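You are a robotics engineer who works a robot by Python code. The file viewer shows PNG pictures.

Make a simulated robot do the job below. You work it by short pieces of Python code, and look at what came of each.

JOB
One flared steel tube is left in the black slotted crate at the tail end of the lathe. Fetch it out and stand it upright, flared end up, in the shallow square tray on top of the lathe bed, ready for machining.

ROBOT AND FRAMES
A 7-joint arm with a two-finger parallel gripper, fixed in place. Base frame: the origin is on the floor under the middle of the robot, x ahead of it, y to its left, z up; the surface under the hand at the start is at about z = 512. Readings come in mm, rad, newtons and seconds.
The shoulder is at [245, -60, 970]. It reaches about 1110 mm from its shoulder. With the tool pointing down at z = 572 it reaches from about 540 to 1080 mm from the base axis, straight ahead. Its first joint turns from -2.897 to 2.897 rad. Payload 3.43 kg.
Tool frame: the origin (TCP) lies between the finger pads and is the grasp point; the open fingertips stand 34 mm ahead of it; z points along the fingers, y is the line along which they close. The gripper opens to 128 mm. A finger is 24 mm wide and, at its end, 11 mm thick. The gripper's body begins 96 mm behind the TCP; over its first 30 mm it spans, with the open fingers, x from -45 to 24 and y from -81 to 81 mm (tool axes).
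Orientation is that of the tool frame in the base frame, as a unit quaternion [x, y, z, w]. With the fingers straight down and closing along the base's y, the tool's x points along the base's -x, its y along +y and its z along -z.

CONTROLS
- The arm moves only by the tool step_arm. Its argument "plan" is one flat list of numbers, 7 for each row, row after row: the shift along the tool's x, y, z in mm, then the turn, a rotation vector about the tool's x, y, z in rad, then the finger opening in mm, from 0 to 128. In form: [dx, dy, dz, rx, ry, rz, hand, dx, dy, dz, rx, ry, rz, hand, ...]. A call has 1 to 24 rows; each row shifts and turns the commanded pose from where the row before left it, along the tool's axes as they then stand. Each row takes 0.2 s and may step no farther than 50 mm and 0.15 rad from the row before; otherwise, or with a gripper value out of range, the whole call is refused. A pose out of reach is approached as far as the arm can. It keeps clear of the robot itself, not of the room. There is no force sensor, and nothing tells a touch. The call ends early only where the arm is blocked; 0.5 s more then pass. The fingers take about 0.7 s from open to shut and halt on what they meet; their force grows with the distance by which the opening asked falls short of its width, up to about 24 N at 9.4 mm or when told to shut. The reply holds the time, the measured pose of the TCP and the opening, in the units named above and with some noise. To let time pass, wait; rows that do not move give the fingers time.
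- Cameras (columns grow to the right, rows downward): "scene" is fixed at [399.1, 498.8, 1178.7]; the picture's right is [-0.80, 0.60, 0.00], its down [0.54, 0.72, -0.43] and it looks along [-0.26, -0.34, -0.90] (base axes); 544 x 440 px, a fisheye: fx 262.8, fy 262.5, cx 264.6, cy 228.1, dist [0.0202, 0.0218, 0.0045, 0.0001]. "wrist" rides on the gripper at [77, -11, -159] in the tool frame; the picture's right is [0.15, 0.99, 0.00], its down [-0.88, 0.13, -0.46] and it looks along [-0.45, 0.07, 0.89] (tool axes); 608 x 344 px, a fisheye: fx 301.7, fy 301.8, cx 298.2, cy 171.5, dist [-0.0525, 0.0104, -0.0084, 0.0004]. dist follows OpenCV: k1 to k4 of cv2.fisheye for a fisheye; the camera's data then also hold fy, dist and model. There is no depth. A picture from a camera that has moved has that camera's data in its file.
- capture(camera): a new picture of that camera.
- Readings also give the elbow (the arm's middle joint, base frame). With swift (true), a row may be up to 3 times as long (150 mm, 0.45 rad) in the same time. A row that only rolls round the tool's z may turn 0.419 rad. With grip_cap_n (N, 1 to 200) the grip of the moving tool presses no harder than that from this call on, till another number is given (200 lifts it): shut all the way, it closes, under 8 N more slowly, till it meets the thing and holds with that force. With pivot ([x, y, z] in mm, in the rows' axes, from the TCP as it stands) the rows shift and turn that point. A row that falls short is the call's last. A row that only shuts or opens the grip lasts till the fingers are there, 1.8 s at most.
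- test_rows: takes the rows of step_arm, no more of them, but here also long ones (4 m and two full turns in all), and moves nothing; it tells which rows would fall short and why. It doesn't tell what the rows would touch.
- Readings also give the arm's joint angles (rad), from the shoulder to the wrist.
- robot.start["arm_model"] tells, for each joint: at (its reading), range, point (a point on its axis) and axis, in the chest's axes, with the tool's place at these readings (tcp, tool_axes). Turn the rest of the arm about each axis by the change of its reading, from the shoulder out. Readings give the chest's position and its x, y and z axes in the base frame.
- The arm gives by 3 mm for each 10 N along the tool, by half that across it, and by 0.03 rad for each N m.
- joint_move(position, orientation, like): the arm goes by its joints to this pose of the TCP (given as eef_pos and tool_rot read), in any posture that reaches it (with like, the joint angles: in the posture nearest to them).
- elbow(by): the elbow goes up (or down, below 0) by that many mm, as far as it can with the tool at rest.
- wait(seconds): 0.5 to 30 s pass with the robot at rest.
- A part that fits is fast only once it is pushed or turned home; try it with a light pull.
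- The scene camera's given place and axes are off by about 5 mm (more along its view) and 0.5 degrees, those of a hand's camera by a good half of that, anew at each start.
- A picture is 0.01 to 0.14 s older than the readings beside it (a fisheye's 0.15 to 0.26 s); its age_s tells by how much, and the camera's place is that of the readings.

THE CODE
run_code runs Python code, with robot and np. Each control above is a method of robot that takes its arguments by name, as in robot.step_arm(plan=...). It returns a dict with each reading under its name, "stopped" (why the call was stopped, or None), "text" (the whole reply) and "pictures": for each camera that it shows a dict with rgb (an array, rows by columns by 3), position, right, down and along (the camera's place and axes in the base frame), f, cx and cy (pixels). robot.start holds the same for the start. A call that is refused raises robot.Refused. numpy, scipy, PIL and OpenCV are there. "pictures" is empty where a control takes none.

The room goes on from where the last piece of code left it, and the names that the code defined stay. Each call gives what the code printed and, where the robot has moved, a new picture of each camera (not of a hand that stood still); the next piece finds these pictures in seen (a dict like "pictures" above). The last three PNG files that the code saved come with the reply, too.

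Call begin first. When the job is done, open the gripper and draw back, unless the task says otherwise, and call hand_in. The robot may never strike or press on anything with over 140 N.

Request:
begin()

```text
The code runs in /workdir/runs/start0.
time_s: 0.0
eef_pos: [435.9, -458.8, 1069.3]
tool_rot: [0.0, 1.0, 0.0, 0.0]
grip_width: 127.9
joint angles: [0.937, -0.003, -0.23, 1.925, -0.031, 1.213, -1.138]
elbow: [258.5, -97.7, 1425.5]
chest position: [258.1, -0.5, 966.1]
chest axes: [[0.9999, -0.0003, -0.0137], [0.0003, 1.0, 0.0], [0.0137, 0.0, 0.9999]]
at 0 s; pictures: scene, wrist
```

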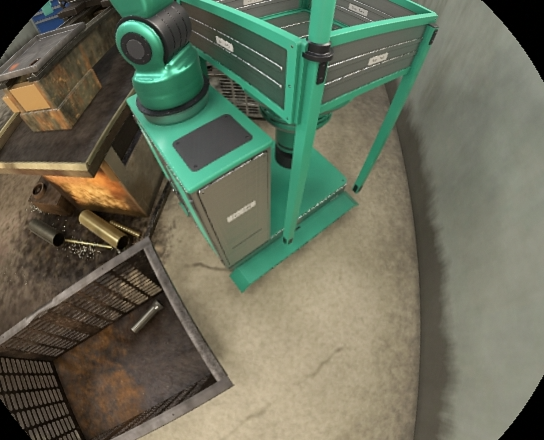

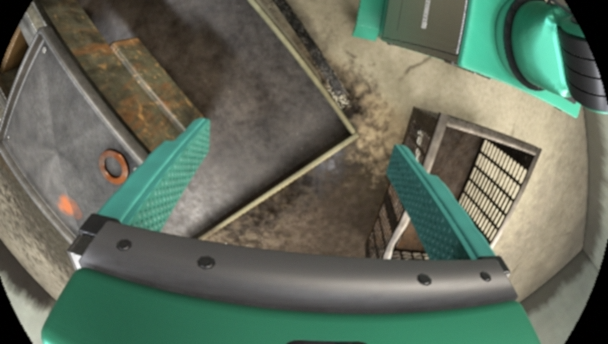

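```python
import cv2, json
from PIL import Image
s=robot.start
for k,v in s.items():
    if k!='pictures': print(k, v)
for c,p in s['pictures'].items():
    print(c,{k:(v if k!='rgb' else v.shape) for k,v in p.items()})
    Image.fromarray(p['rgb']).resize((p['rgb'].shape[1]*2,p['rgb'].shape[0]*2),Image.LANCZOS).save(c+'.png')
```

```text
stopped None
text time_s: 0.0
eef_pos: [435.9, -458.8, 1069.3]
tool_rot: [0.0, 1.0, 0.0, 0.0]
grip_width: 127.9
joint angles: [0.937, -0.003, -0.23, 1.925, -0.031, 1.213, -1.138]
elbow: [258.5, -97.7, 1425.5]
chest position: [258.1, -0.5, 966.1]
chest axes: [[0.9999, -0.0003, -0.0137], [0.0003, 1.0, 0.0], [0.0137, 0.0, 0.9999]]
time_s 0.0
eef_pos [435.9, -458.8, 1069.3]
tool_rot [0.0, 1.0, 0.0, 0.0]
grip_width 127.9
joint angles [0.937, -0.003, -0.23, 1.925, -0.031, 1.213, -1.138]
elbow [258.5, -97.7, 1425.5]
chest position [258.1, -0.5, 966.1]
chest axes [[0.9999, -0.0003, -0.0137], [0.0003, 1.0, 0.0], [0.0137, 0.0, 0.9999]]
arm_model {'at': [0.93707, -0.00297, -0.23091, 1.92527, -0.03124, 1.21335, -1.13865], 'range': [[-2.86234, 2.86234], [-1.46608, 2.05949], [-2.56563, 2.56563], [0.03491, 2.56563], [-1.46608, 1.46608], [-2.00713, 2.00713], [-3.00197, 3.00197]], 'point': [[-11.2, -60.0, -146.5], [-13.3, -60.0, 3.5], [-15.4, -59.6, 140.2], [-4.1, -96.9, 459.6], [119.5, -384.6, 390.6], [154.2, -458.0, 361.4], [156.0, -458.0, 291.4]], 'axis': [[0.0137, 0.0, -0.9999], [0.8057, 0.5922, 0.011], [-0.0155, 0.0025, 0.9999], [0.9198, 0.3921, 0.0132], [-0.1216, 0.317, -0.9406], [0.9077, 0.4189, 0.0239], [0.0266, -0.0007, -0.9996]], 'slides': [False, False, False, False, False, False, False], 'tcp': [160.8, -458.2, 110.5], 'tool_axes': [[-0.9996, -0.0001, -0.0266], [0.0, 1.0, -0.0007], [0.0266, -0.0007, -0.9996]]}
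scene {'position': array([ 399.1,  498.8, 1178.7]), 'right': array([-0.7997,  0.6004,  0.    ]), 'down': array([ 0.5419,  0.7219, -0.4304]), 'along': array([-0.2584, -0.3442, -0.9026]), 'f': 262.8, 'cx': 264.6, 'cy': 228.1, 'fy': 262.5, 'dist': array([0.0202, 0.0218, 0.0045, 0.0001]), 'model': 'fisheye', 'age_s': 0.222, 'rgb': (440, 544, 3)}
wrist {'position': array([ 359.4, -469.8, 1226.6]), 'right': array([-0.1448,  0.9895, -0.0017]), 'down': array([0.8812, 0.1298, 0.4545]), 'along': array([ 0.45  ,  0.0642, -0.8907]), 'f': 301.7, 'cx': 298.2, 'cy': 171.5, 'fy': 301.8, 'dist': array([-0.0525,  0.0104, -0.0084,  0.0004]), 'model': 'fisheye', 'age_s': 0.199, 'rgb': (344, 608, 3)}
at 0 s; pictures: scene.png, wrist.png
```

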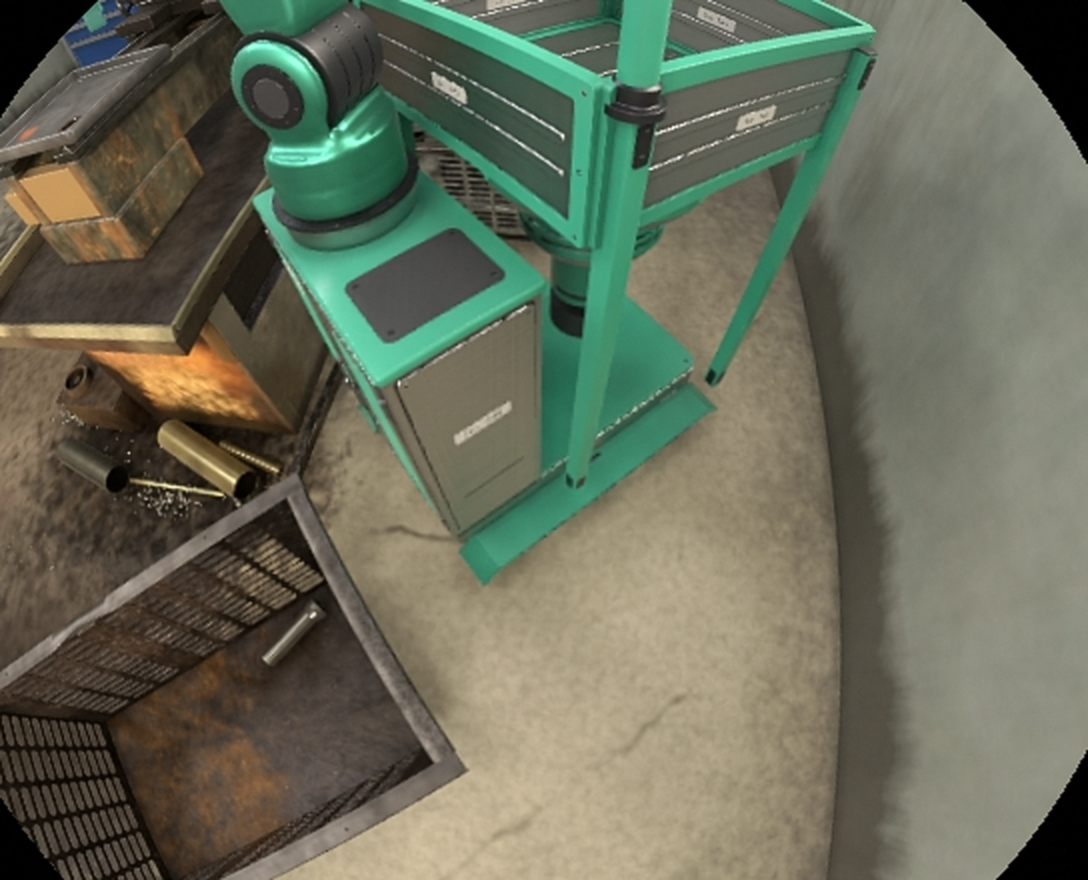

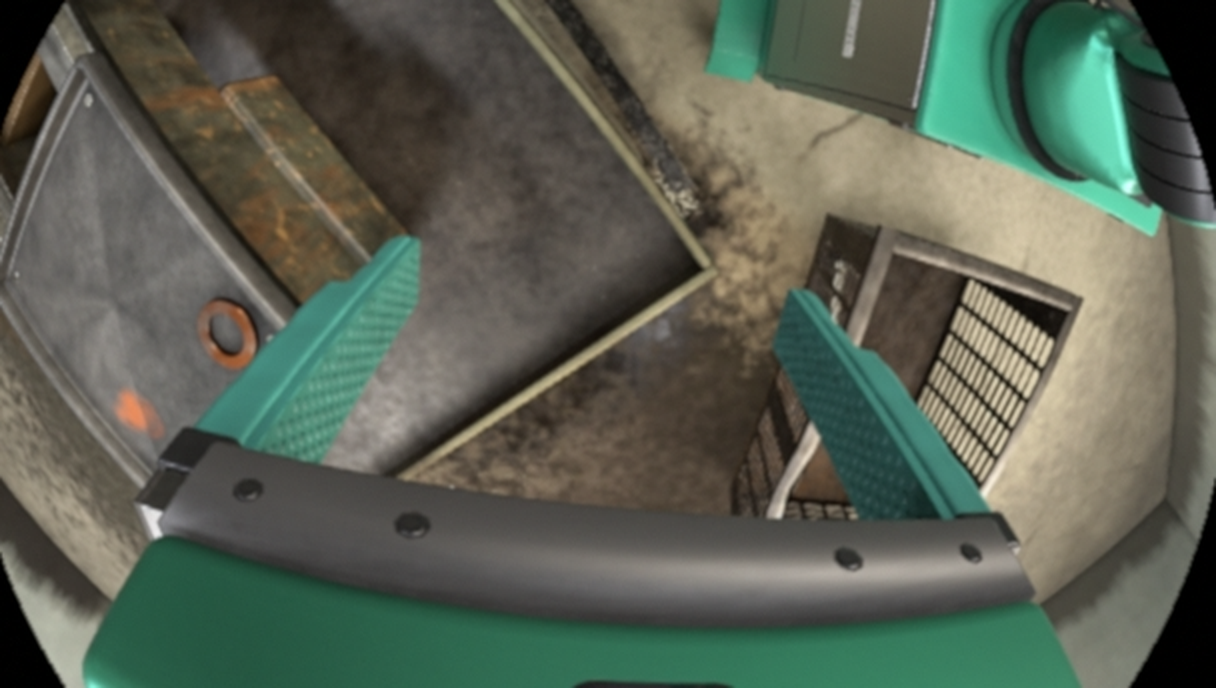

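```python
from scipy.spatial.transform import Rotation as Rot
np.set_printoptions(precision=3,suppress=True,linewidth=150)
def ray(p,u,v):
    K=np.array([[p['f'],0,p['cx']],[0,p['fy'],p['cy']],[0,0,1]])
    xd=(u-p['cx'])/p['f']; yd=(v-p['cy'])/p['fy']
    td=np.hypot(xd,yd); k=p['dist']; t=td
    for i in range(30):
        f=t*(1+k[0]*t**2+k[1]*t**4+k[2]*t**6+k[3]*t**8)-td
        df=1+3*k[0]*t**2+5*k[1]*t**4+7*k[2]*t**6+9*k[3]*t**8
        t-=f/df
    if td<1e-9: return np.array(p['along'])
    d=np.sin(t)*(xd/td*np.array(p['right'])+yd/td*np.array(p['down']))+np.cos(t)*np.array(p['along'])
    return d/np.linalg.norm(d)
def proj(p,X):
    d=np.array(X,float)-p['position']
    x,y,z=d@p['right'],d@p['down'],d@p['along']
    r=np.hypot(x,y); t=np.arctan2(r,z); k=p['dist']
    td=t*(1+k[0]*t**2+k[1]*t**4+k[2]*t**6+k[3]*t**8)
    return np.array([p['cx']+p['f']*td*x/max(r,1e-9),p['cy']+p['fy']*td*y/max(r,1e-9)])
def onz(p,u,v,z):
    d=ray(p,u,v); return p['position']+d*(z-p['position'][2])/d[2]
def tri(obs):
    A=np.zeros((3,3));b=np.zeros(3)
    for p,u,v in obs:
        d=ray(p,u,v);M=np.eye(3)-np.outer(d,d);A+=M;b+=M@p['position']
    X=np.linalg.solve(A,b)
    return X,[np.round(proj(p,X)-[u,v],1) for p,u,v in obs]
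S0=s['pictures']['scene'];W0=s['pictures']['wrist']
def crop(p,box,sc,name):
    im=Image.fromarray(p['rgb']).crop(box); im=im.resize((im.width*sc,im.height*sc),Image.BICUBIC); im.save(name)
print('crate rim corner near', tri([(S0,148,237.5),(W0,441.5,113)]))
print('crate rim corner 2', tri([(S0,233,385),(W0,541,149)]))
print('chip pan corner', tri([(S0,93,170),(W0,357,134)]))
print('washer', tri([(S0,35,62),(W0,114,166)]))
print('orange', tri([(S0,15,66),(W0,67,205)]))
for z in (0,20,40,80,120):
    print(z,onz(S0,158,305,z),onz(S0,134,331,z))
crop(S0,(100,270,200,360),8,'a.png')
crop(S0,(0,0,140,140),7,'b.png')
```

```text
crate rim corner near (array([513.831,  -5.196, 406.798]), [array([ 0.8, -0.4]), array([-0.2,  1. ])])
crate rim corner 2 (array([538.164, 539.314, 398.391]), [array([ 0.7, -0.4]), array([-0.1,  0.6])])
chip pan corner (array([ 575.046, -294.811,  547.135]), [array([-1.5,  0.5]), array([ 0.4, -2.3])])
washer (array([ 588.152, -742.931,  850.227]), [array([ 1. , -0.1]), array([-0.4,  2.5])])
orange (array([ 699.748, -901.124,  843.534]), [array([0.2, 0. ]), array([-0.1,  0.5])])
0 [700.274  69.019   0.   ] [870.3   109.457   0.   ]
20 [695.164  76.311  20.   ] [862.305 116.063  20.   ]
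40 [690.054  83.604  40.   ] [854.31  122.669  40.   ]
80 [679.833  98.189  80.   ] [838.319 135.882  80.   ]
120 [669.612 112.774 120.   ] [822.329 149.095 120.   ]
at 0 s; pictures: a.png, b.png
```

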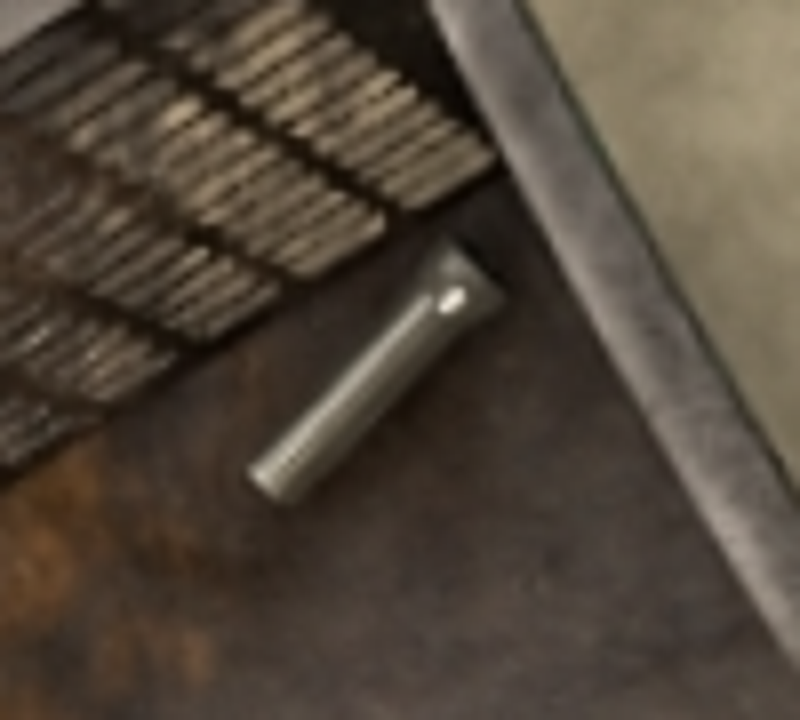

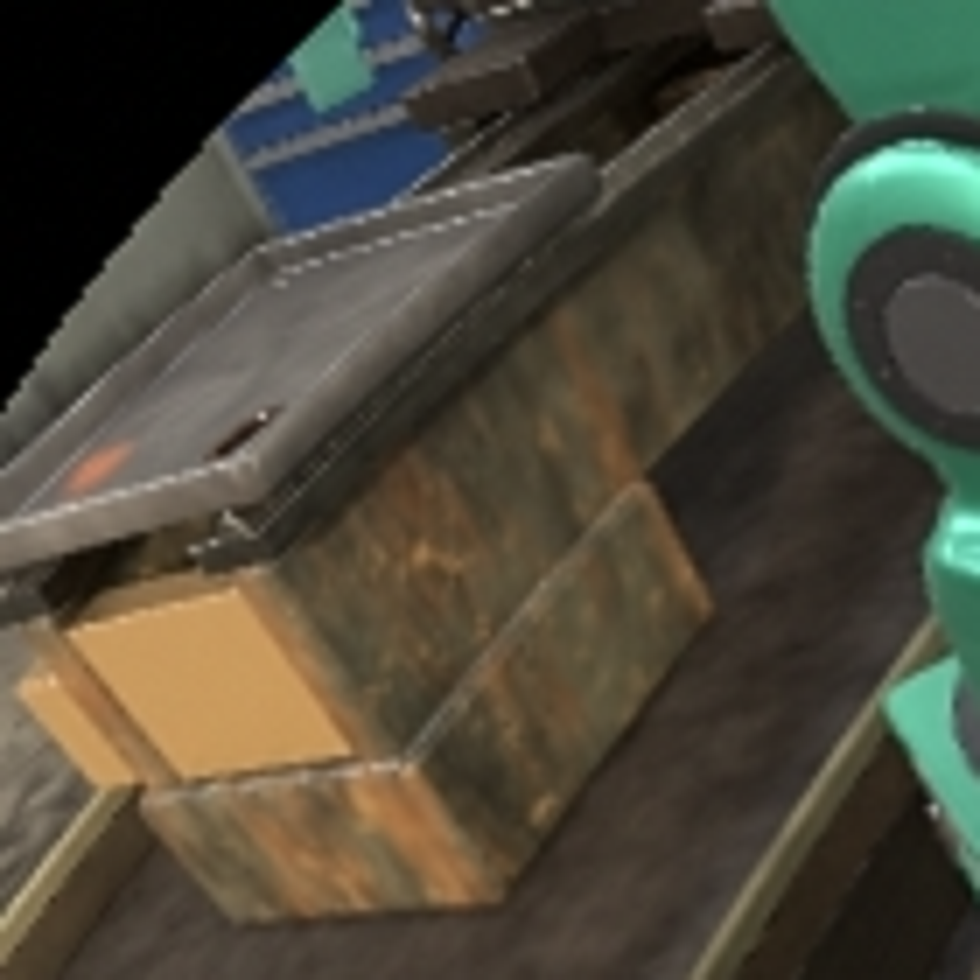

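```python
AM=s['arm_model']
CP=np.array(s['chest position']); CA=np.array(s['chest axes'])  # rows are axes
def fk(q,full=False):
    R=np.eye(3);t=np.zeros(3);pts=[];axs=[]
    for i in range(7):
        p=np.array(AM['point'][i]);a=np.array(AM['axis'][i]);a=a/np.linalg.norm(a)
        pts.append(R@p+t);axs.append(R@a)
        Ri=Rot.from_rotvec(a*(q[i]-AM['at'][i])).as_matrix()
        t=R@(p-Ri@p)+t;R=R@Ri
    tcp=R@np.array(AM['tcp'])+t;TR=R@np.array(AM['tool_axes']).T
    B=CA.T
    if full: return B@tcp+CP,B@TR,np.array([B@p+CP for p in pts]),np.array([B@a for a in axs])
    return B@tcp+CP,B@TR
print(fk(s['joint angles'],True))
last=s
hand=128
def pose(r=None):
    r=r or last
    return np.array(r['eef_pos'],float),Rot.from_quat(r['tool_rot'])
def rows_to(P,R,h=None,step=40,rstep=0.12,start=None):
    p0,r0=start or pose()
    h=hand if h is None else h
    P=np.array(P,float)
    rv=(r0.inv()*R).as_rotvec()
    n=max(1,int(np.ceil(max(np.linalg.norm(P-p0)/step,np.linalg.norm(rv)/rstep))))
    rows=[];rc=r0
    for i in range(n):
        d=rc.inv().apply((P-p0)/n)
        rows.append(list(d)+list(rv/n)+[h]); rc=rc*Rot.from_rotvec(rv/n)
    return rows
def flat(rows): return [float(x) for r in rows for x in r]
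def run(rows,**kw):
    global last
    for i in range(0,len(rows),24):
        last=robot.step_arm(plan=flat(rows[i:i+24]),**kw)
        if last['stopped']:
            print('STOPPED',last['stopped']);print(last['text']);return False
    return True
def show():
    print('t',last['time_s'],'pos',last['eef_pos'],'rot',last['tool_rot'],'grip',last['grip_width'],'q',last['joint angles'],'elbow',last['elbow'])
def goto(P,R,h=None,step=40,rstep=0.12,**kw):
    ok=run(rows_to(P,R,h,step,rstep),**kw);show();return ok
def test(P,R,start=None):
    r=robot.test_rows(plan=flat(rows_to(P,R,step=2000,rstep=3.2,start=start)));print(r['text'])
DOWN=Rot.from_quat([0,1,0,0])
def cap(cam='wrist'):
    return robot.capture(camera=cam)['pictures'][cam]
def big(p,name,sc=2):
    Image.fromarray(p['rgb']).resize((p['rgb'].shape[1]*sc,p['rgb'].shape[0]*sc),Image.LANCZOS).save(name)
R1=Rot.from_euler('z',-60,degrees=True)*DOWN
test([520,-680,1120],R1)
```

```text
(array([ 420.685, -458.758, 1074.506]), array([[-1.   ,  0.   ,  0.013],
       [ 0.   ,  1.   , -0.001],
       [-0.013, -0.001, -1.   ]]), array([[ 244.876,  -60.497,  819.768],
       [ 244.831,  -60.496,  969.782],
       [ 244.602,  -60.092, 1106.497],
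       [ 260.297,  -97.372, 1425.711],
       [ 383.143, -385.008, 1355.119],
       [ 417.475, -458.402, 1325.47 ],
       [ 418.329, -458.445, 1255.453]]), array([[ 0.   , -0.   , -1.   ],
       [ 0.806,  0.592, -0.   ],
       [-0.002,  0.003,  1.   ],
       [ 0.92 ,  0.393,  0.001],
       [-0.135,  0.317, -0.939],
       [ 0.908,  0.419,  0.011],
       [ 0.013, -0.001, -1.   ]]))
every row is in reach
at 0 s; pictures: scene, wrist
```

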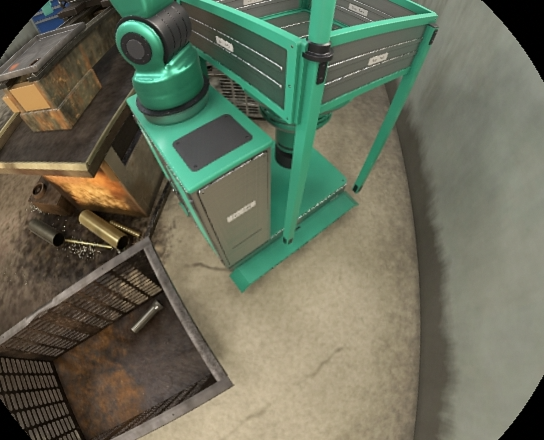

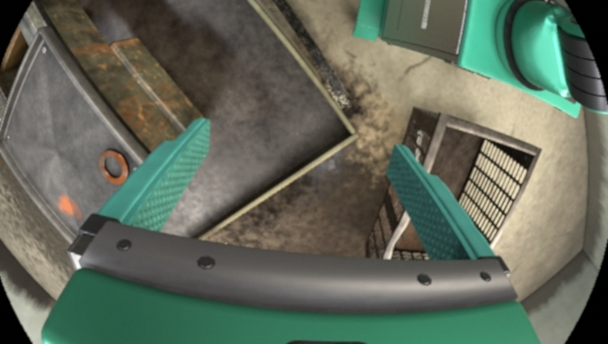

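```python
goto([520,-680,1120],R1)
print(fk(last['joint angles'])[0])
W1=cap();big(W1,'w.png')
```

```text
t 3.0 pos [519.5, -680.9, 1119.5] rot [0.5, 0.866, 0.0, 0.001] grip 127.9 q [1.194, 0.525, 0.03, 1.061, 0.024, 1.546, -0.145] elbow [342.2, -308.5, 1344.0]
[ 503.606 -679.948 1127.811]
at 3 s; pictures: scene, wrist, w.png
```

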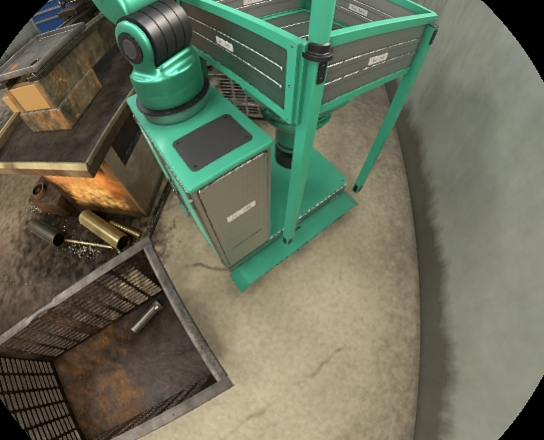

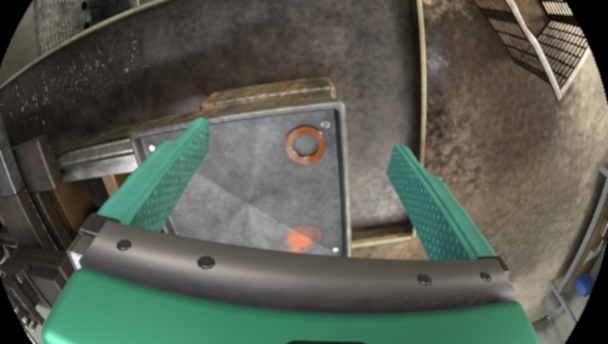

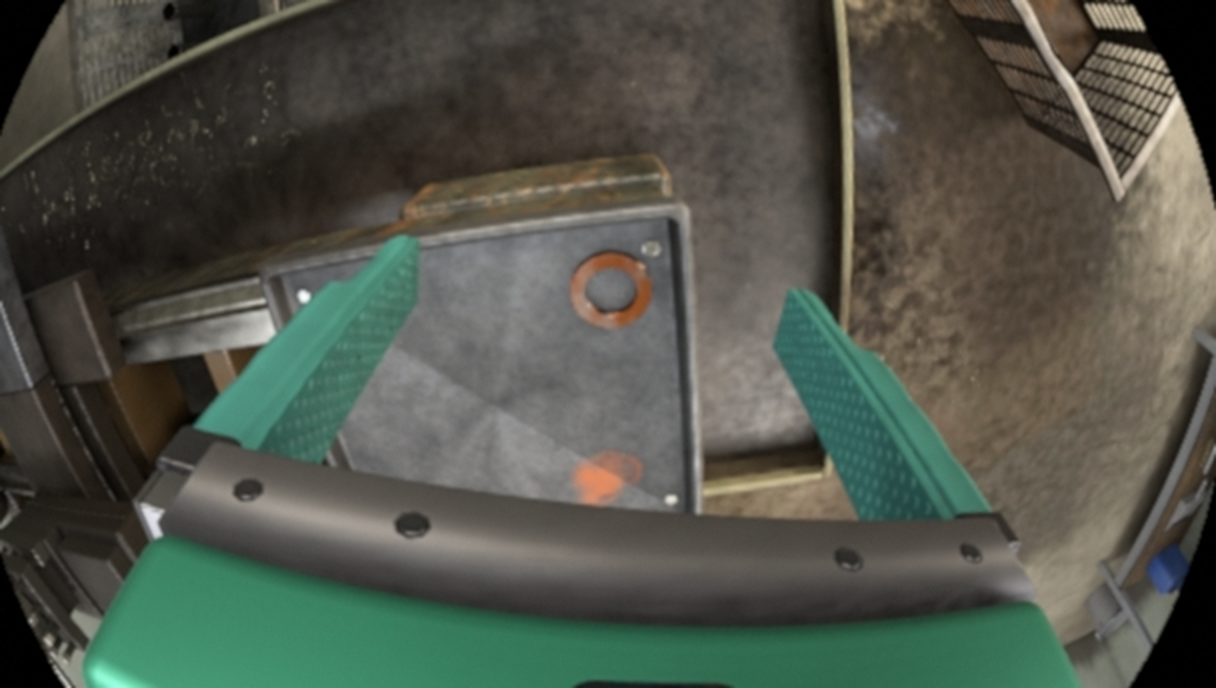

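```python
goto([640,-790,1080],R1)
W2=cap();big(W2,'w2.png')
goto([500,-850,1060],R1)
W3=cap();big(W3,'w3.png')
```

```text
t 4.2 pos [596.3, -749.1, 1093.4] rot [0.5, 0.866, -0.001, 0.0] grip 127.9 q [1.119, 0.892, 0.005, 0.459, 0.035, 1.787, -0.103] elbow [407.5, -398.9, 1223.4]
t 5.3 pos [591.8, -752.4, 1093.2] rot [0.5, 0.866, -0.001, 0.0] grip 127.9 q [1.126, 0.894, 0.007, 0.456, 0.033, 1.785, -0.106] elbow [407.1, -402.8, 1225.9]
at 5 s; pictures: scene, wrist, w2.png, w3.png
```

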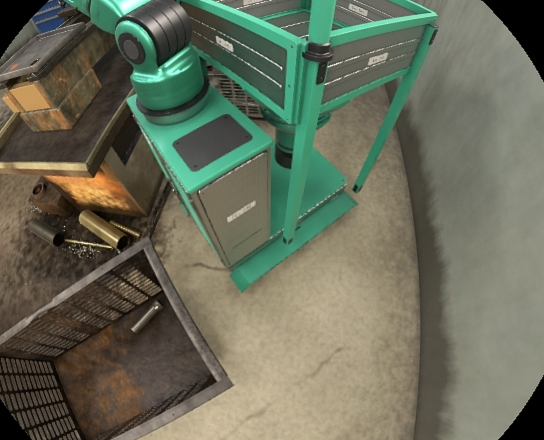

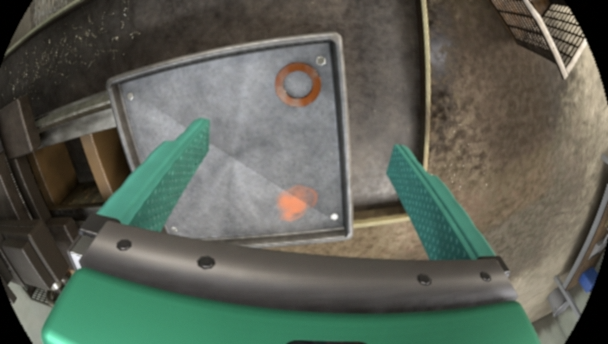

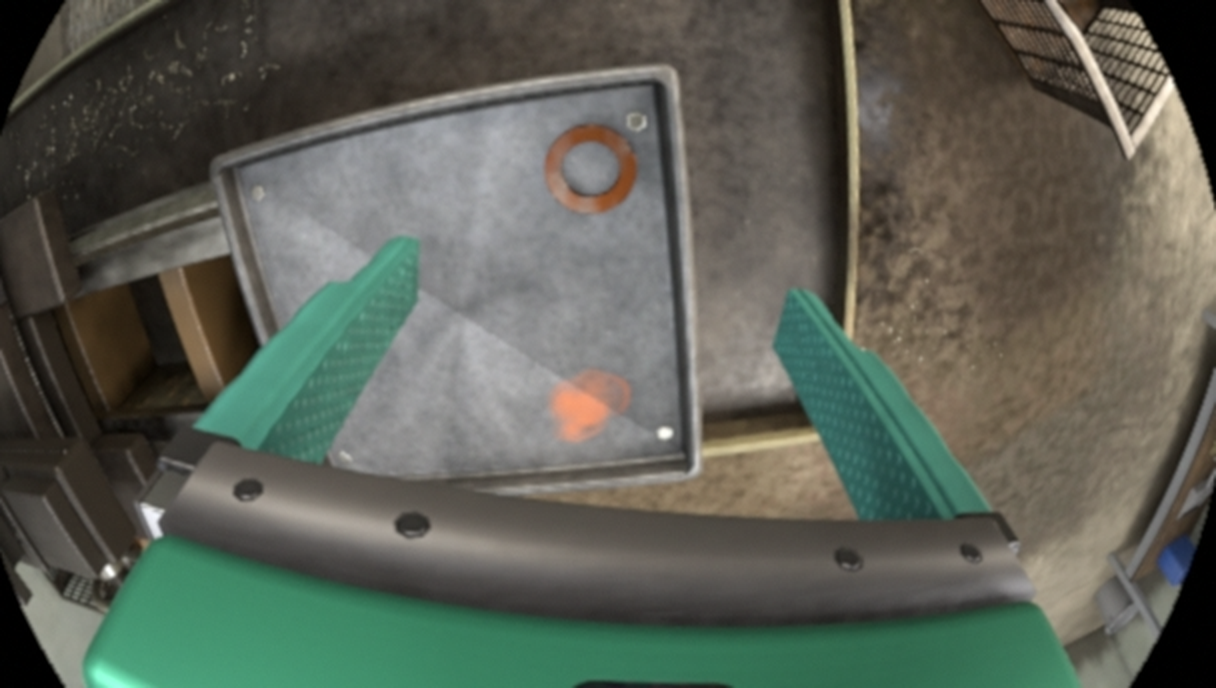

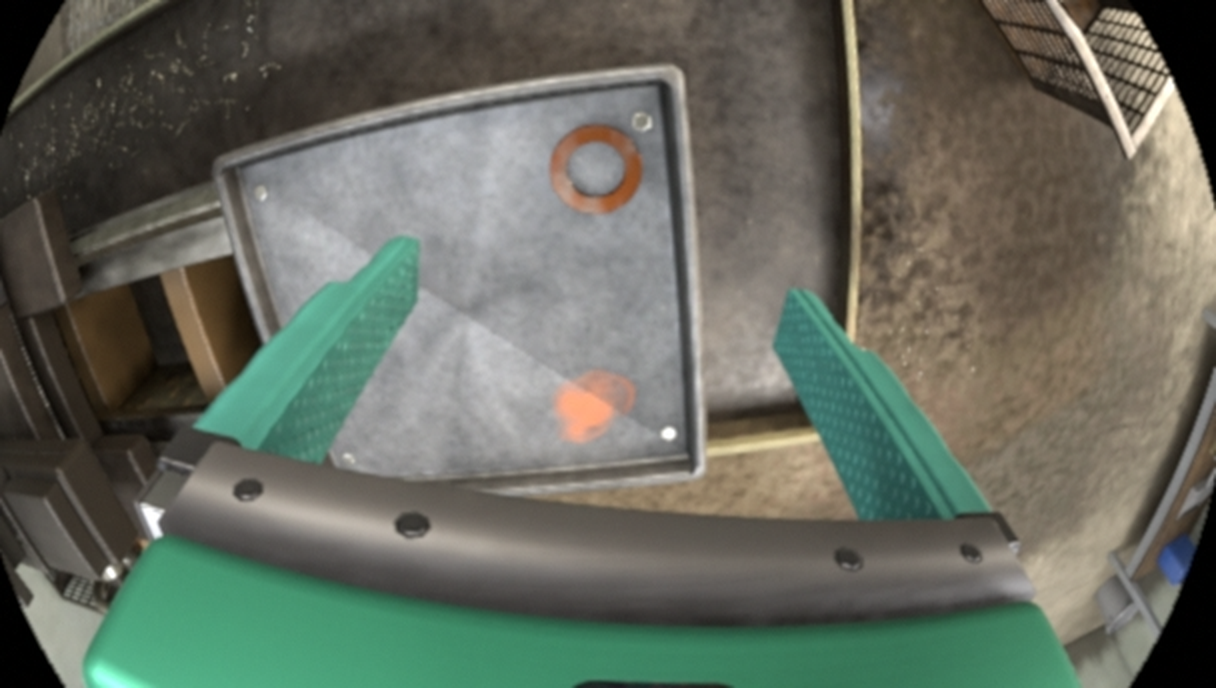

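```python
print(last['text'])
goto([400,-760,1060],R1)
W4=cap();big(W4,'w4.png')
h=lambda x:(x+0.5)/2-0.5
def o(p,u,v): return (p,h(u),h(v))
print('ring',tri([o(W0,227,333),o(W1,611,290),o(W2,590,168),o(W3,596,169)]))
print('screw near right',tri([o(W1,651,248),o(W2,636,121),o(W3,642,121)]))
print('screw far right',tri([o(W1,671,499),o(W2,665,433),o(W3,668,434)]))
print('screw near left',tri([o(W0,88,100),o(W1,304,296),o(W2,258,192),o(W3,261,192)]))
print('screw far left',tri([o(W0,16,274),o(W2,346,457),o(W3,349,458)]))
print('rim near right',tri([o(W1,686,205),o(W2,674,68),o(W3,680,68)]))
```

```text
time_s: 5.3
eef_pos: [591.8, -752.4, 1093.2]
tool_rot: [0.5, 0.866, -0.001, 0.0]
grip_width: 127.9
joint angles: [1.126, 0.894, 0.007, 0.456, 0.033, 1.785, -0.106]
elbow: [407.1, -402.8, 1225.9]
out of reach, approached as far as the arm can: row 1 (row 1: the arm would meet the robot's body; short by 31.0 mm and 0.0 rad)
joints allow a turn about the tool's z of: [0.0, -3.316]
chest position: [258.2, -0.6, 966.0]
chest axes: [[0.9999, -0.0002, -0.0137], [0.0002, 1.0, 0.0001], [0.0137, -0.0001, 0.9999]]
t 6.8 pos [400.8, -759.4, 1060.4] rot [0.5, 0.866, 0.0, 0.001] grip 127.9 q [1.393, 0.642, 0.014, 1.014, -0.07, 1.482, -0.264] elbow [298.8, -361.3, 1309.6]
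ring (array([ 590.855, -751.272,  839.089]), [array([-0. ,  0.1]), array([ 0.1, -0.2]), array([-0.3,  0.7]), array([ 0.2, -0.6])])
screw near right (array([ 594.342, -705.405,  836.265]), [array([ 0.4, -0. ]), array([-0.6,  0.5]), array([ 0.1, -0.5])])
screw far right (array([ 781.588, -890.666,  829.227]), [array([ 0., -0.]), array([-0.8,  0.4]), array([ 0.8, -0.3])])
screw near left (array([ 384.573, -917.232,  836.251]), [array([0.2, 0. ]), array([0.6, 0. ]), array([-0.5,  0.5]), array([-0.3, -0.4])])
screw far left (array([  567.998, -1100.988,   832.796]), [array([0.7, 0.6]), array([-0.8,  0.3]), array([-0.4, -0.1])])
rim near right (array([ 588.614, -660.508,  851.612]), [array([ 0.5, -0. ]), array([-0.7,  0.5]), array([ 0.2, -0.5])])
at 7 s; pictures: scene, wrist, w4.png
```

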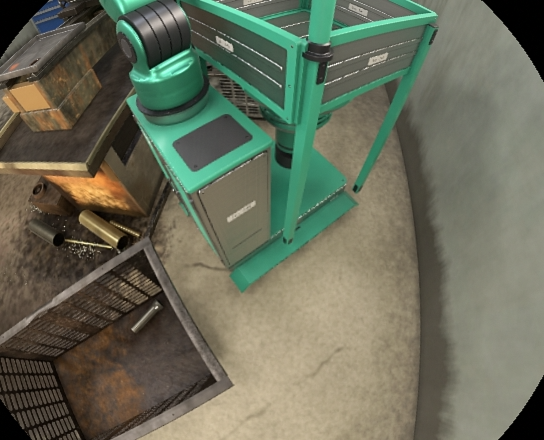

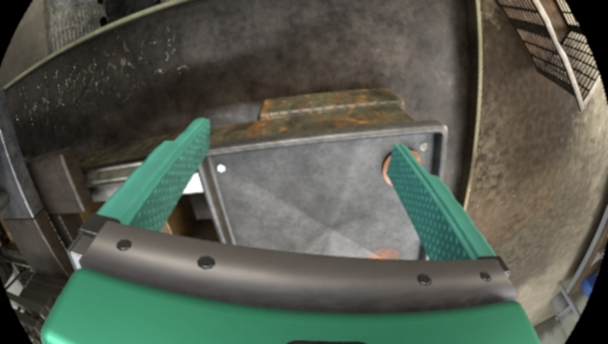

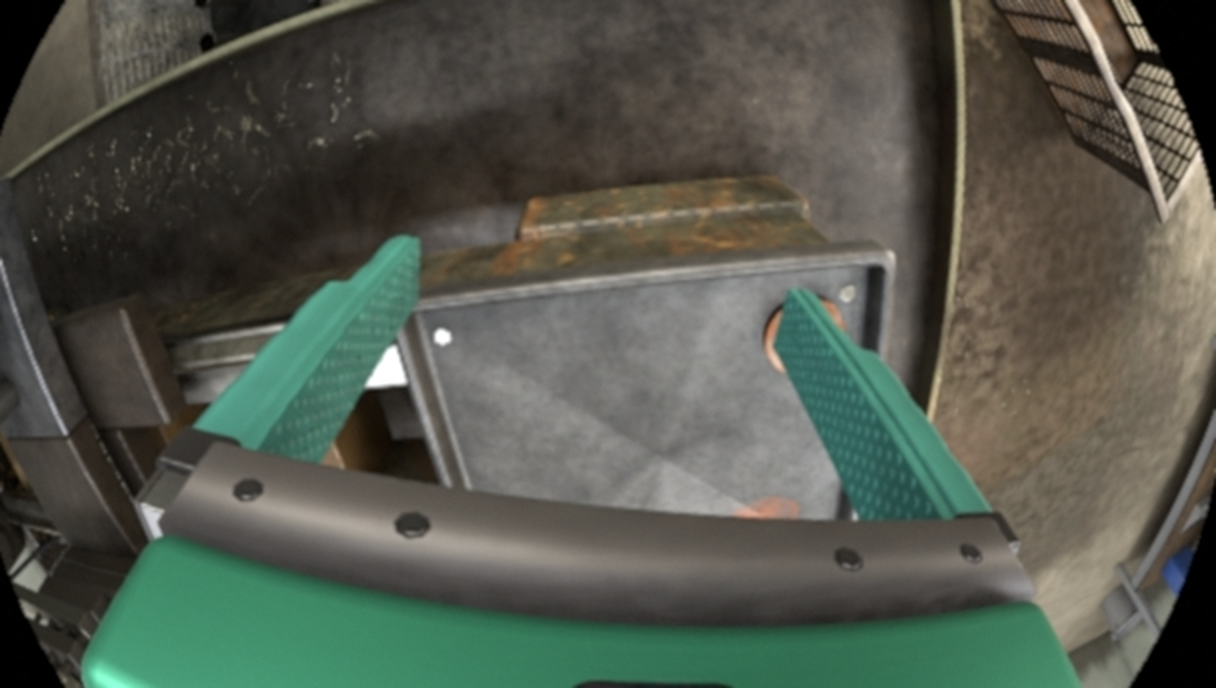

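```python
print('screw near right',tri([o(W1,651,248),o(W2,636,121),o(W3,642,121),o(W4,847,293)]))
print('screw near left',tri([o(W0,88,100),o(W1,304,296),o(W2,258,192),o(W3,261,192),o(W4,442,337)]))
print('rim near right',tri([o(W1,686,205),o(W2,674,68),o(W3,680,68),o(W4,891,252)]))
Ra=Rot.from_euler('z',-25,degrees=True)*DOWN
test([700,-350,1000],Ra)
ok=goto([700,-350,1000],Ra)
if ok:
    test([820,80,750],DOWN)
    goto([820,80,750],DOWN)
C1=cap();big(C1,'w.png')
```

```text
screw near right (array([ 595.019, -705.917,  831.705]), [array([ 0.3, -0.4]), array([-0.6,  0.7]), array([-0. , -0.2]), array([ 0.3, -0. ])])
screw near left (array([ 383.799, -918.627,  834.498]), [array([ 0.4, -0.5]), array([ 0.4, -0. ]), array([-0.6,  0.7]), array([-0.5, -0.2]), array([0.9, 0.2])])
rim near right (array([ 589.229, -660.612,  847.258]), [array([ 0.3, -0.4]), array([-0.8,  0.8]), array([ 0. , -0.2]), array([ 0.4, -0.1])])
every row is in reach
t 10.5 pos [700.4, -350.3, 999.4] rot [0.217, 0.976, 0.002, -0.001] grip 127.9 q [0.733, 0.237, 0.187, 1.801, 0.075, 1.098, -0.182] elbow [362.8, -152.5, 1402.5]
every row is in reach
t 13.7 pos [819.2, 80.6, 749.2] rot [0.002, 1.0, -0.003, -0.003] grip 127.9 q [0.051, 0.686, 0.469, 1.857, 0.37, 0.613, 0.105] elbow [565.4, -58.8, 1299.2]
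at 14 s; pictures: scene, wrist, w.png
```

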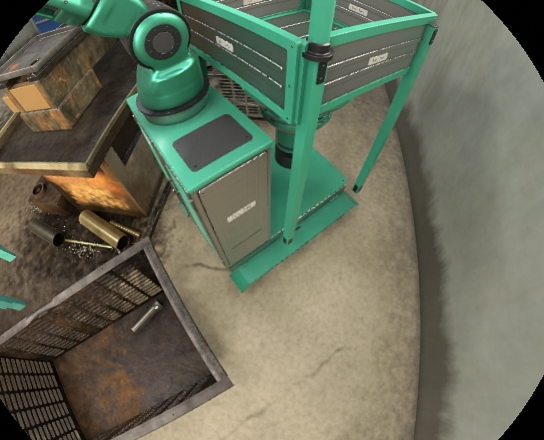

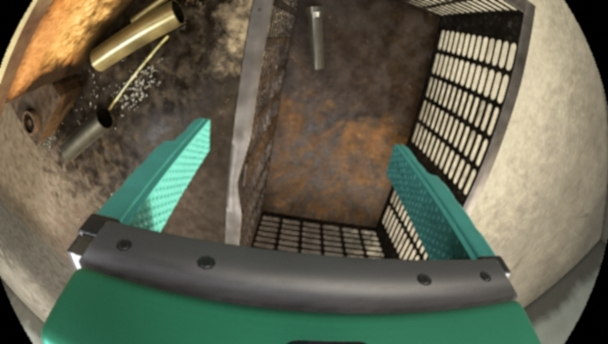

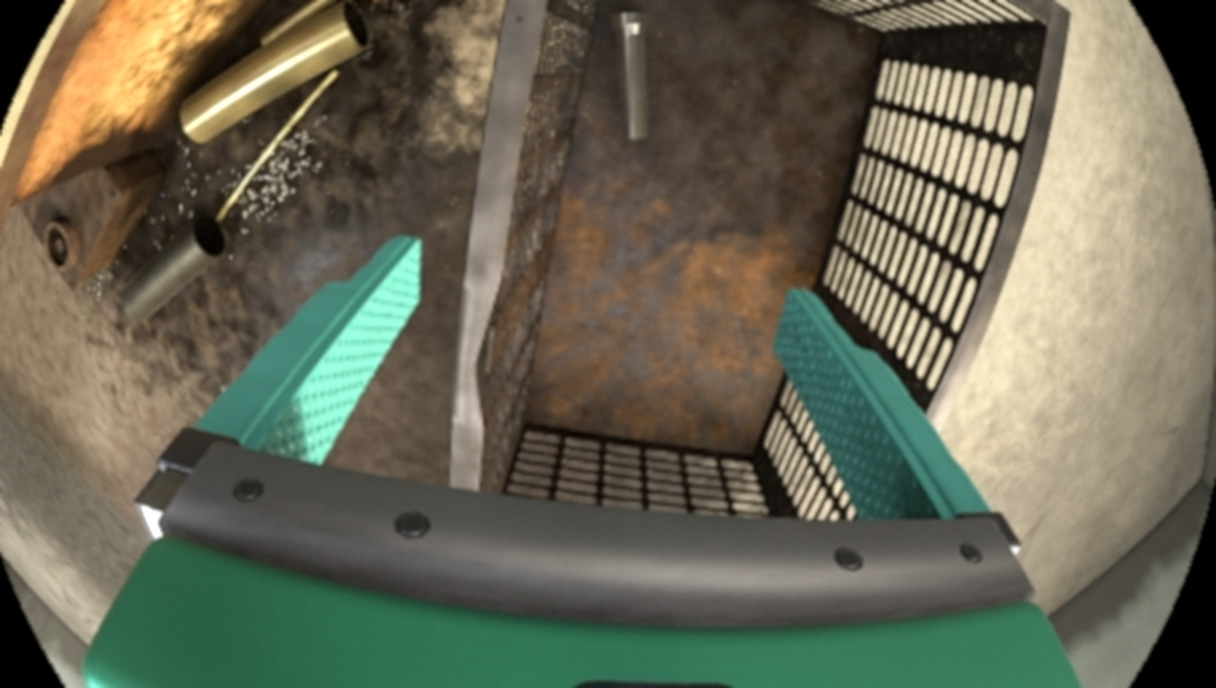

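```python
goto([700,250,560],DOWN)
C2=cap();big(C2,'w2.png')
goto([680,60,560],DOWN)
C3=cap();big(C3,'w3.png')
S3=cap('scene');big(S3,'s3.png')
```

```text
t 16.5 pos [700.2, 246.3, 561.3] rot [-0.003, 1.0, 0.001, 0.004] grip 127.9 q [-0.262, 1.035, 0.534, 1.92, 0.473, 0.208, 0.435] elbow [638.3, 66.2, 1173.1]
t 18.1 pos [680.3, 63.3, 558.0] rot [0.0, 1.0, 0.002, 0.0] grip 127.9 q [0.024, 0.951, 0.419, 2.196, 0.339, 0.024, 0.218] elbow [637.6, -51.9, 1203.1]
at 18 s; pictures: scene, wrist, w2.png, w3.png, s3.png
```

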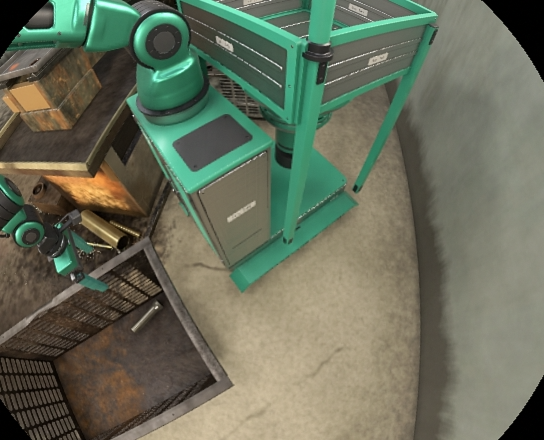

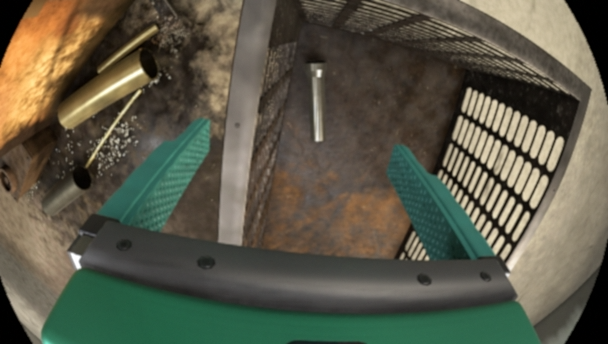

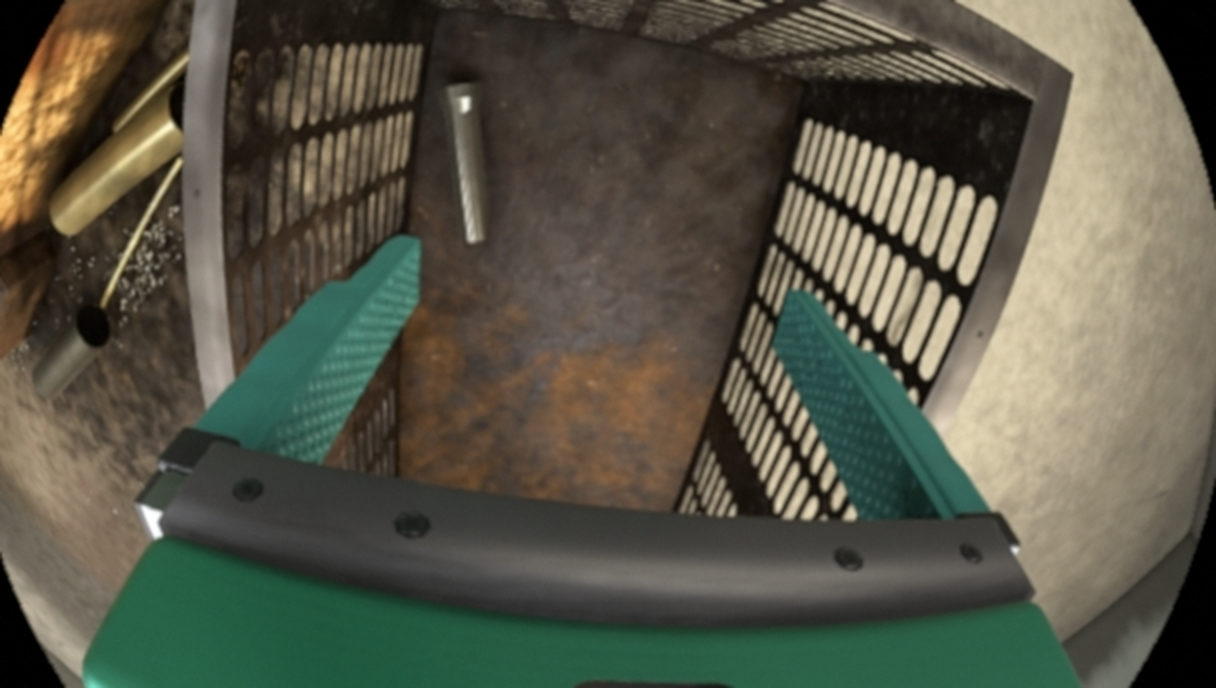

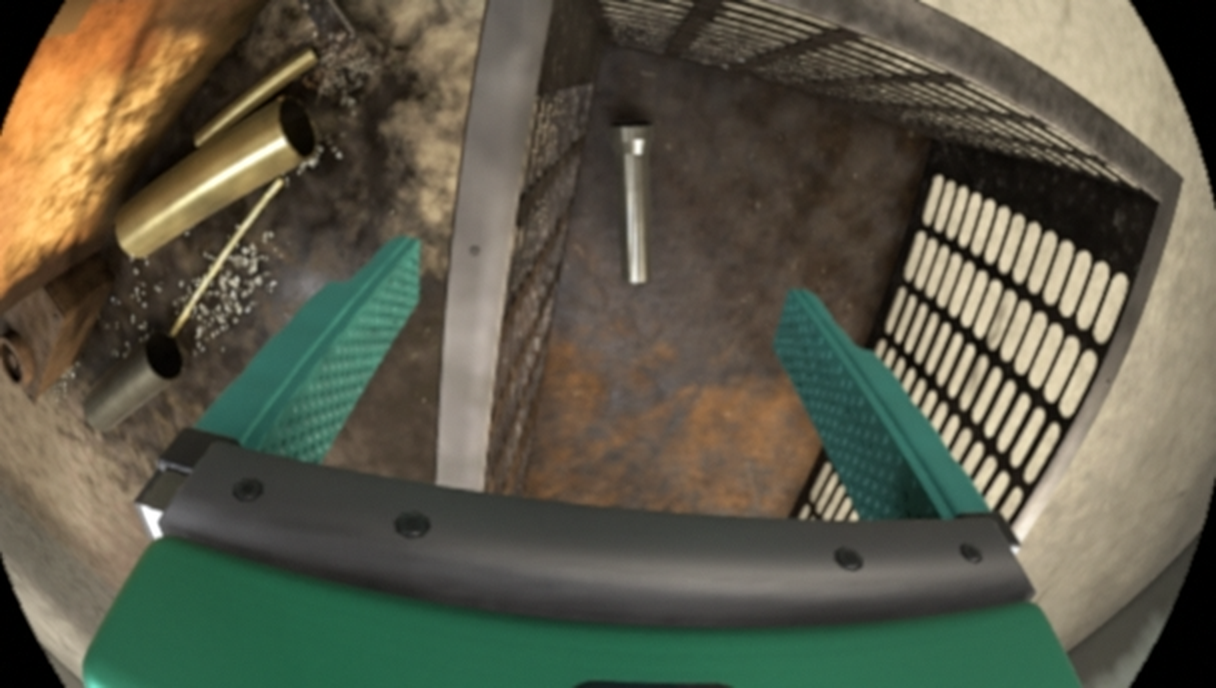

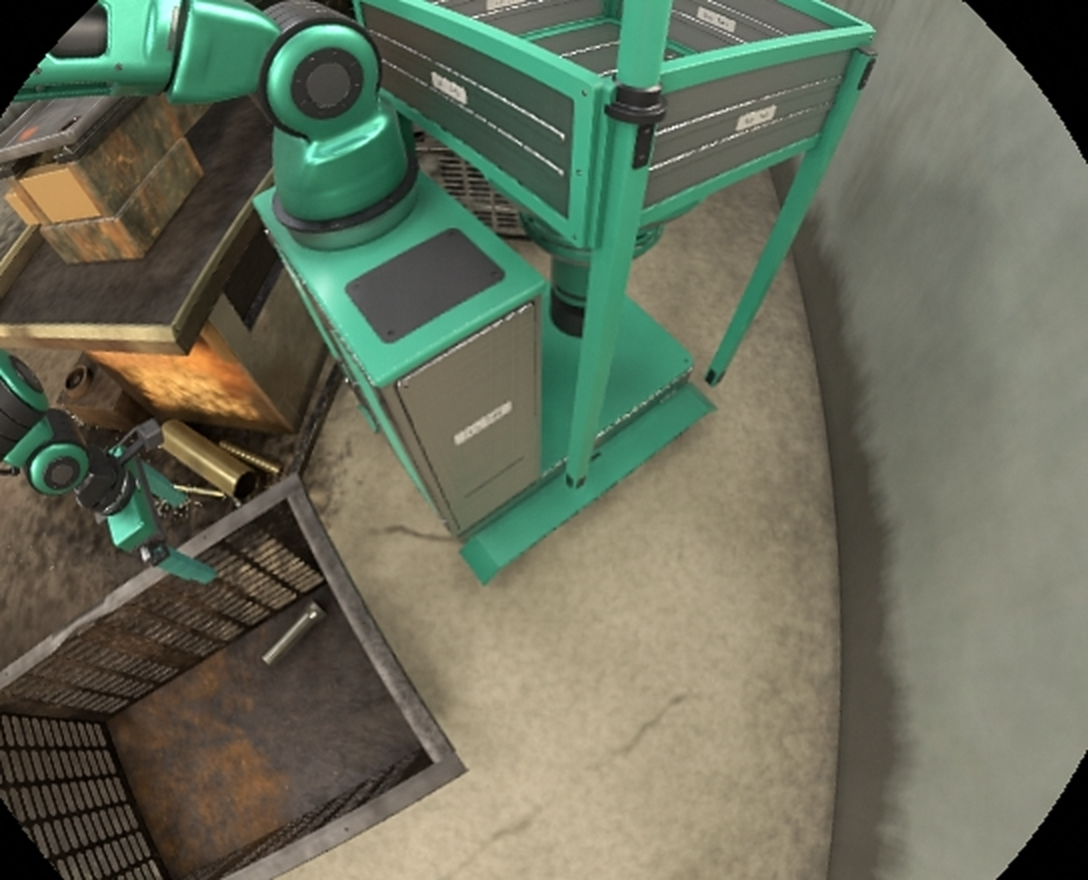

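```python
print('flare end',tri([o(C1,627,13),o(C2,462,86),o(C3,632,127),(S0,159.3,303.3)]))
print('plain end',tri([o(C1,638,138),o(C2,476,241),o(C3,638,282),(S0,133.3,330.3)]))
print('flare end w',tri([o(C1,627,13),o(C2,462,86),o(C3,632,127)]))
print('plain end w',tri([o(C1,638,138),o(C2,476,241),o(C3,638,282)]))
print('rim rivet -y',tri([o(C1,520,19),o(C2,197,192),o(C3,474,250)]))
print('outer corner +y',tri([o(C1,1069,12),o(C2,1073,75),o(C3,1183,179),o(S0,466,770)]))
print('inner corner +y',tri([o(C2,1032,99),o(C3,1160,201)]))
print('floor corner -y',tri([o(C2,436,10),o(C3,607,46)]))
print('floor corner +y',tri([o(C2,803,84),o(C3,930,141),o(C1,882,32)]))
zr=400
for nm,p,uv in [('inner -y',C3,(552,5)),('inner -y',C3,(520,190)),('inner -y',C3,(487,480)),('outer -y',C3,(484,5)),('outer -y',C3,(437,480)),
   ('near inner',C3,(790,5)),('near inner',C3,(1000,100)),('near outer',C3,(920,2)),('near inner',C2,(860,5)),('S inner',S0,(290,500)),('S outer',S0,(297,475)),('S inner+',S0,(436,762))]:
    print(nm,onz(p,h(uv[0]),h(uv[1]),zr))
for uv in [(430,50),(415,150),(405,230),(398,450)]:
    print('floor edge',onz(C2,h(uv[0]),h(uv[1]),20))
crop(C3,(290,45,350,155),8,'a.png');crop(C2,(205,30,265,135),8,'b.png')
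```

```text
flare end (array([667.576,  97.081,  85.064]), [array([1.3, 1.2]), array([-1.5, -0.7]), array([-0.3,  0.1]), array([ 0.4, -0.2])])
plain end (array([837.989, 133.544,  87.357]), [array([-0.4,  0.4]), array([-0.1, -0.9]), array([ 0.7, -0.1]), array([-0.2,  0.1])])
flare end w (array([667.121,  96.889,  79.078]), [array([1.1, 1.2]), array([-1. , -1.1]), array([-0.5, -0.4])])
plain end w (array([837.722, 133.444,  89.72 ]), [array([-0.4,  0.4]), array([-0.3, -0.7]), array([0.8, 0.2])])
rim rivet -y (array([712.097,  -0.58 , 411.765]), [array([-0. ,  0.3]), array([-0.2, -0.7]), array([0.2, 0.4])])
outer corner +y (array([537.233, 536.71 , 409.707]), [array([0.8, 1.1]), array([-0.9, -0.9]), array([0. , 0.1]), array([ 0.2, -0.6])])
inner corner +y (array([568.69 , 505.253, 407.319]), [array([ 0.2, -0.4]), array([-0.2,  0.3])])
floor corner -y (array([585.065,  59.188,  77.421]), [array([ 0.1, -0.4]), array([-0.1,  0.4])])
floor corner +y (array([600.997, 460.556,  71.152]), [array([-0.4, -1.3]), array([ 1.6, -0.1]), array([-1. ,  1.1])])
inner -y [575.523  23.468 400.   ]
inner -y [678.359  19.663 400.   ]
inner -y [880.243  13.681 400.   ]
outer -y [578.55  -11.813 400.   ]
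outer -y [887.239 -22.284 400.   ]
near inner [550.593 146.465 400.   ]
near inner [560.695 297.684 400.   ]
near outer [521.533 225.337 400.   ]
near inner [557.273 372.248 400.   ]
S inner [548.41   23.752 400.   ]
S outer [516.911 -10.354 400.   ]
S inner+ [568.984 504.772 400.   ]
floor edge [632.347  42.557  20.   ]
floor edge [756.293  36.706  20.   ]
floor edge [859.583  30.219  20.   ]
floor edge [1208.599   18.843   20.   ]
at 18 s; pictures: a.png, b.png
```

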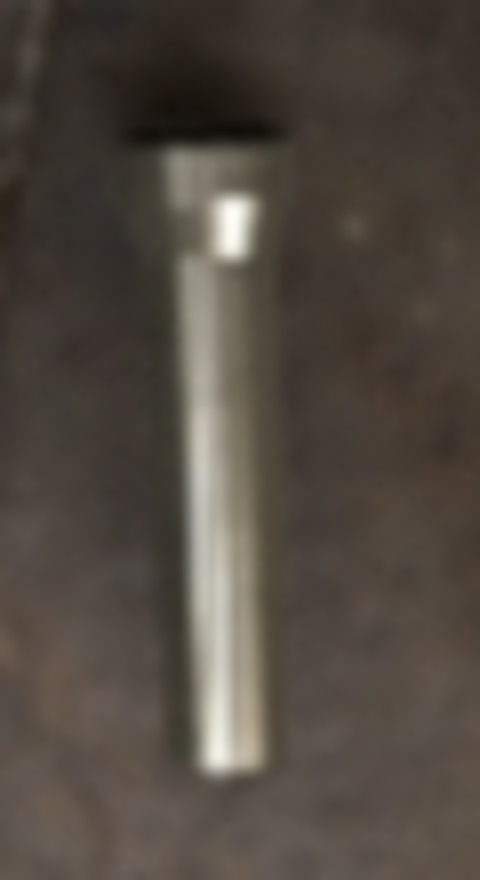

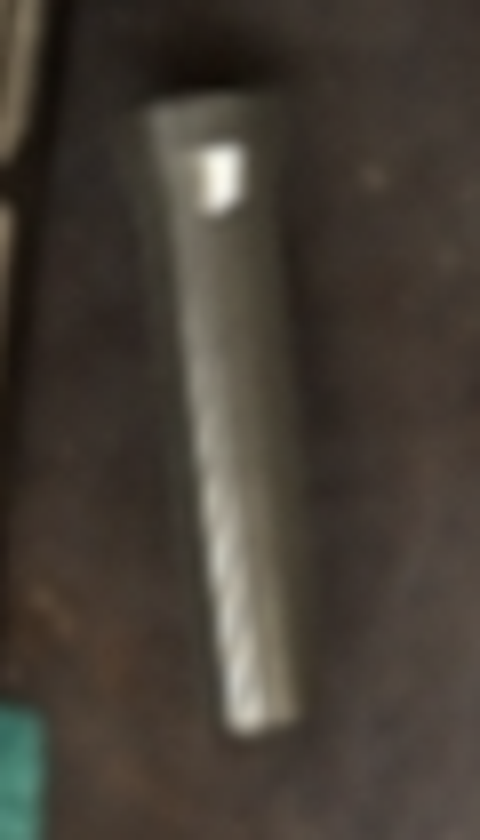

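```python
def toolpic(p,r=None):
    P,R=pose(r); q=dict(p)
    q['position']=R.inv().apply(p['position']-P)
    for k in ('right','down','along'): q[k]=R.inv().apply(p[k])
    return q
T3=toolpic(C3)
print({k:T3[k] for k in ('position','right','down','along')})
for nm,uv in [('body L',(210,445)),('body R',(1005,545)),('body L2',(160,525)),('body R2',(1035,595)),('carr L',(180,430)),('carr R',(1003,516))]:
    print(nm,onz(T3,h(uv[0]),h(uv[1]),-96))
for nm,uv in [('tipL',(420,238)),('tipL out',(392,238)),('tipL low',(420,298)),('tipR',(788,291)),('tipR out',(808,291)),('tipR low',(774,345))]:
    print(nm,onz(T3,h(uv[0]),h(uv[1]),34))
hand=60
Ry=Rot.from_euler('z',12,degrees=True)*DOWN
test([770,240,300],Ry)
goto([770,240,560],Ry)
goto([770,240,300],Ry,step=30)
C4=cap();big(C4,'w4.png')
S4=cap('scene');big(S4,'s4.png')
```

```text
{'position': array([  76.1  ,  -12.659, -160.352]), 'right': array([0.143, 0.99 , 0.002]), 'down': array([-0.882,  0.128, -0.453]), 'along': array([-0.448,  0.064,  0.892])}
body L [ 16.394 -67.635 -96.   ]
body R [ 10.792  79.136 -96.   ]
body L2 [ -9.634 -89.506 -96.   ]
body R2 [ -8.262 106.04  -96.   ]
carr L [ 17.957 -73.973 -96.   ]
carr R [ 18.811  72.499 -96.   ]
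tipL [ 10.112 -65.312  34.   ]
tipL out [  9.059 -75.773  34.   ]
tipL low [-12.598 -64.541  34.   ]
tipR [ 9.284 66.277 34.   ]
tipR out [10.6   74.036 34.   ]
tipR low [-12.699  66.826  34.   ]
every row is in reach
t 19.7 pos [769.7, 238.6, 559.9] rot [-0.104, 0.995, -0.004, -0.001] grip 59.9 q [-0.255, 1.058, 0.459, 1.747, 0.435, 0.344, 0.126] elbow [641.8, 63.8, 1158.4]
t 21.9 pos [769.6, 243.0, 299.6] rot [-0.104, 0.995, 0.001, -0.002] grip 59.9 q [-0.335, 1.58, 0.347, 1.328, 0.356, 0.208, 0.04] elbow [672.4, 104.0, 926.7]
at 22 s; pictures: scene, wrist, w4.png, s4.png
```

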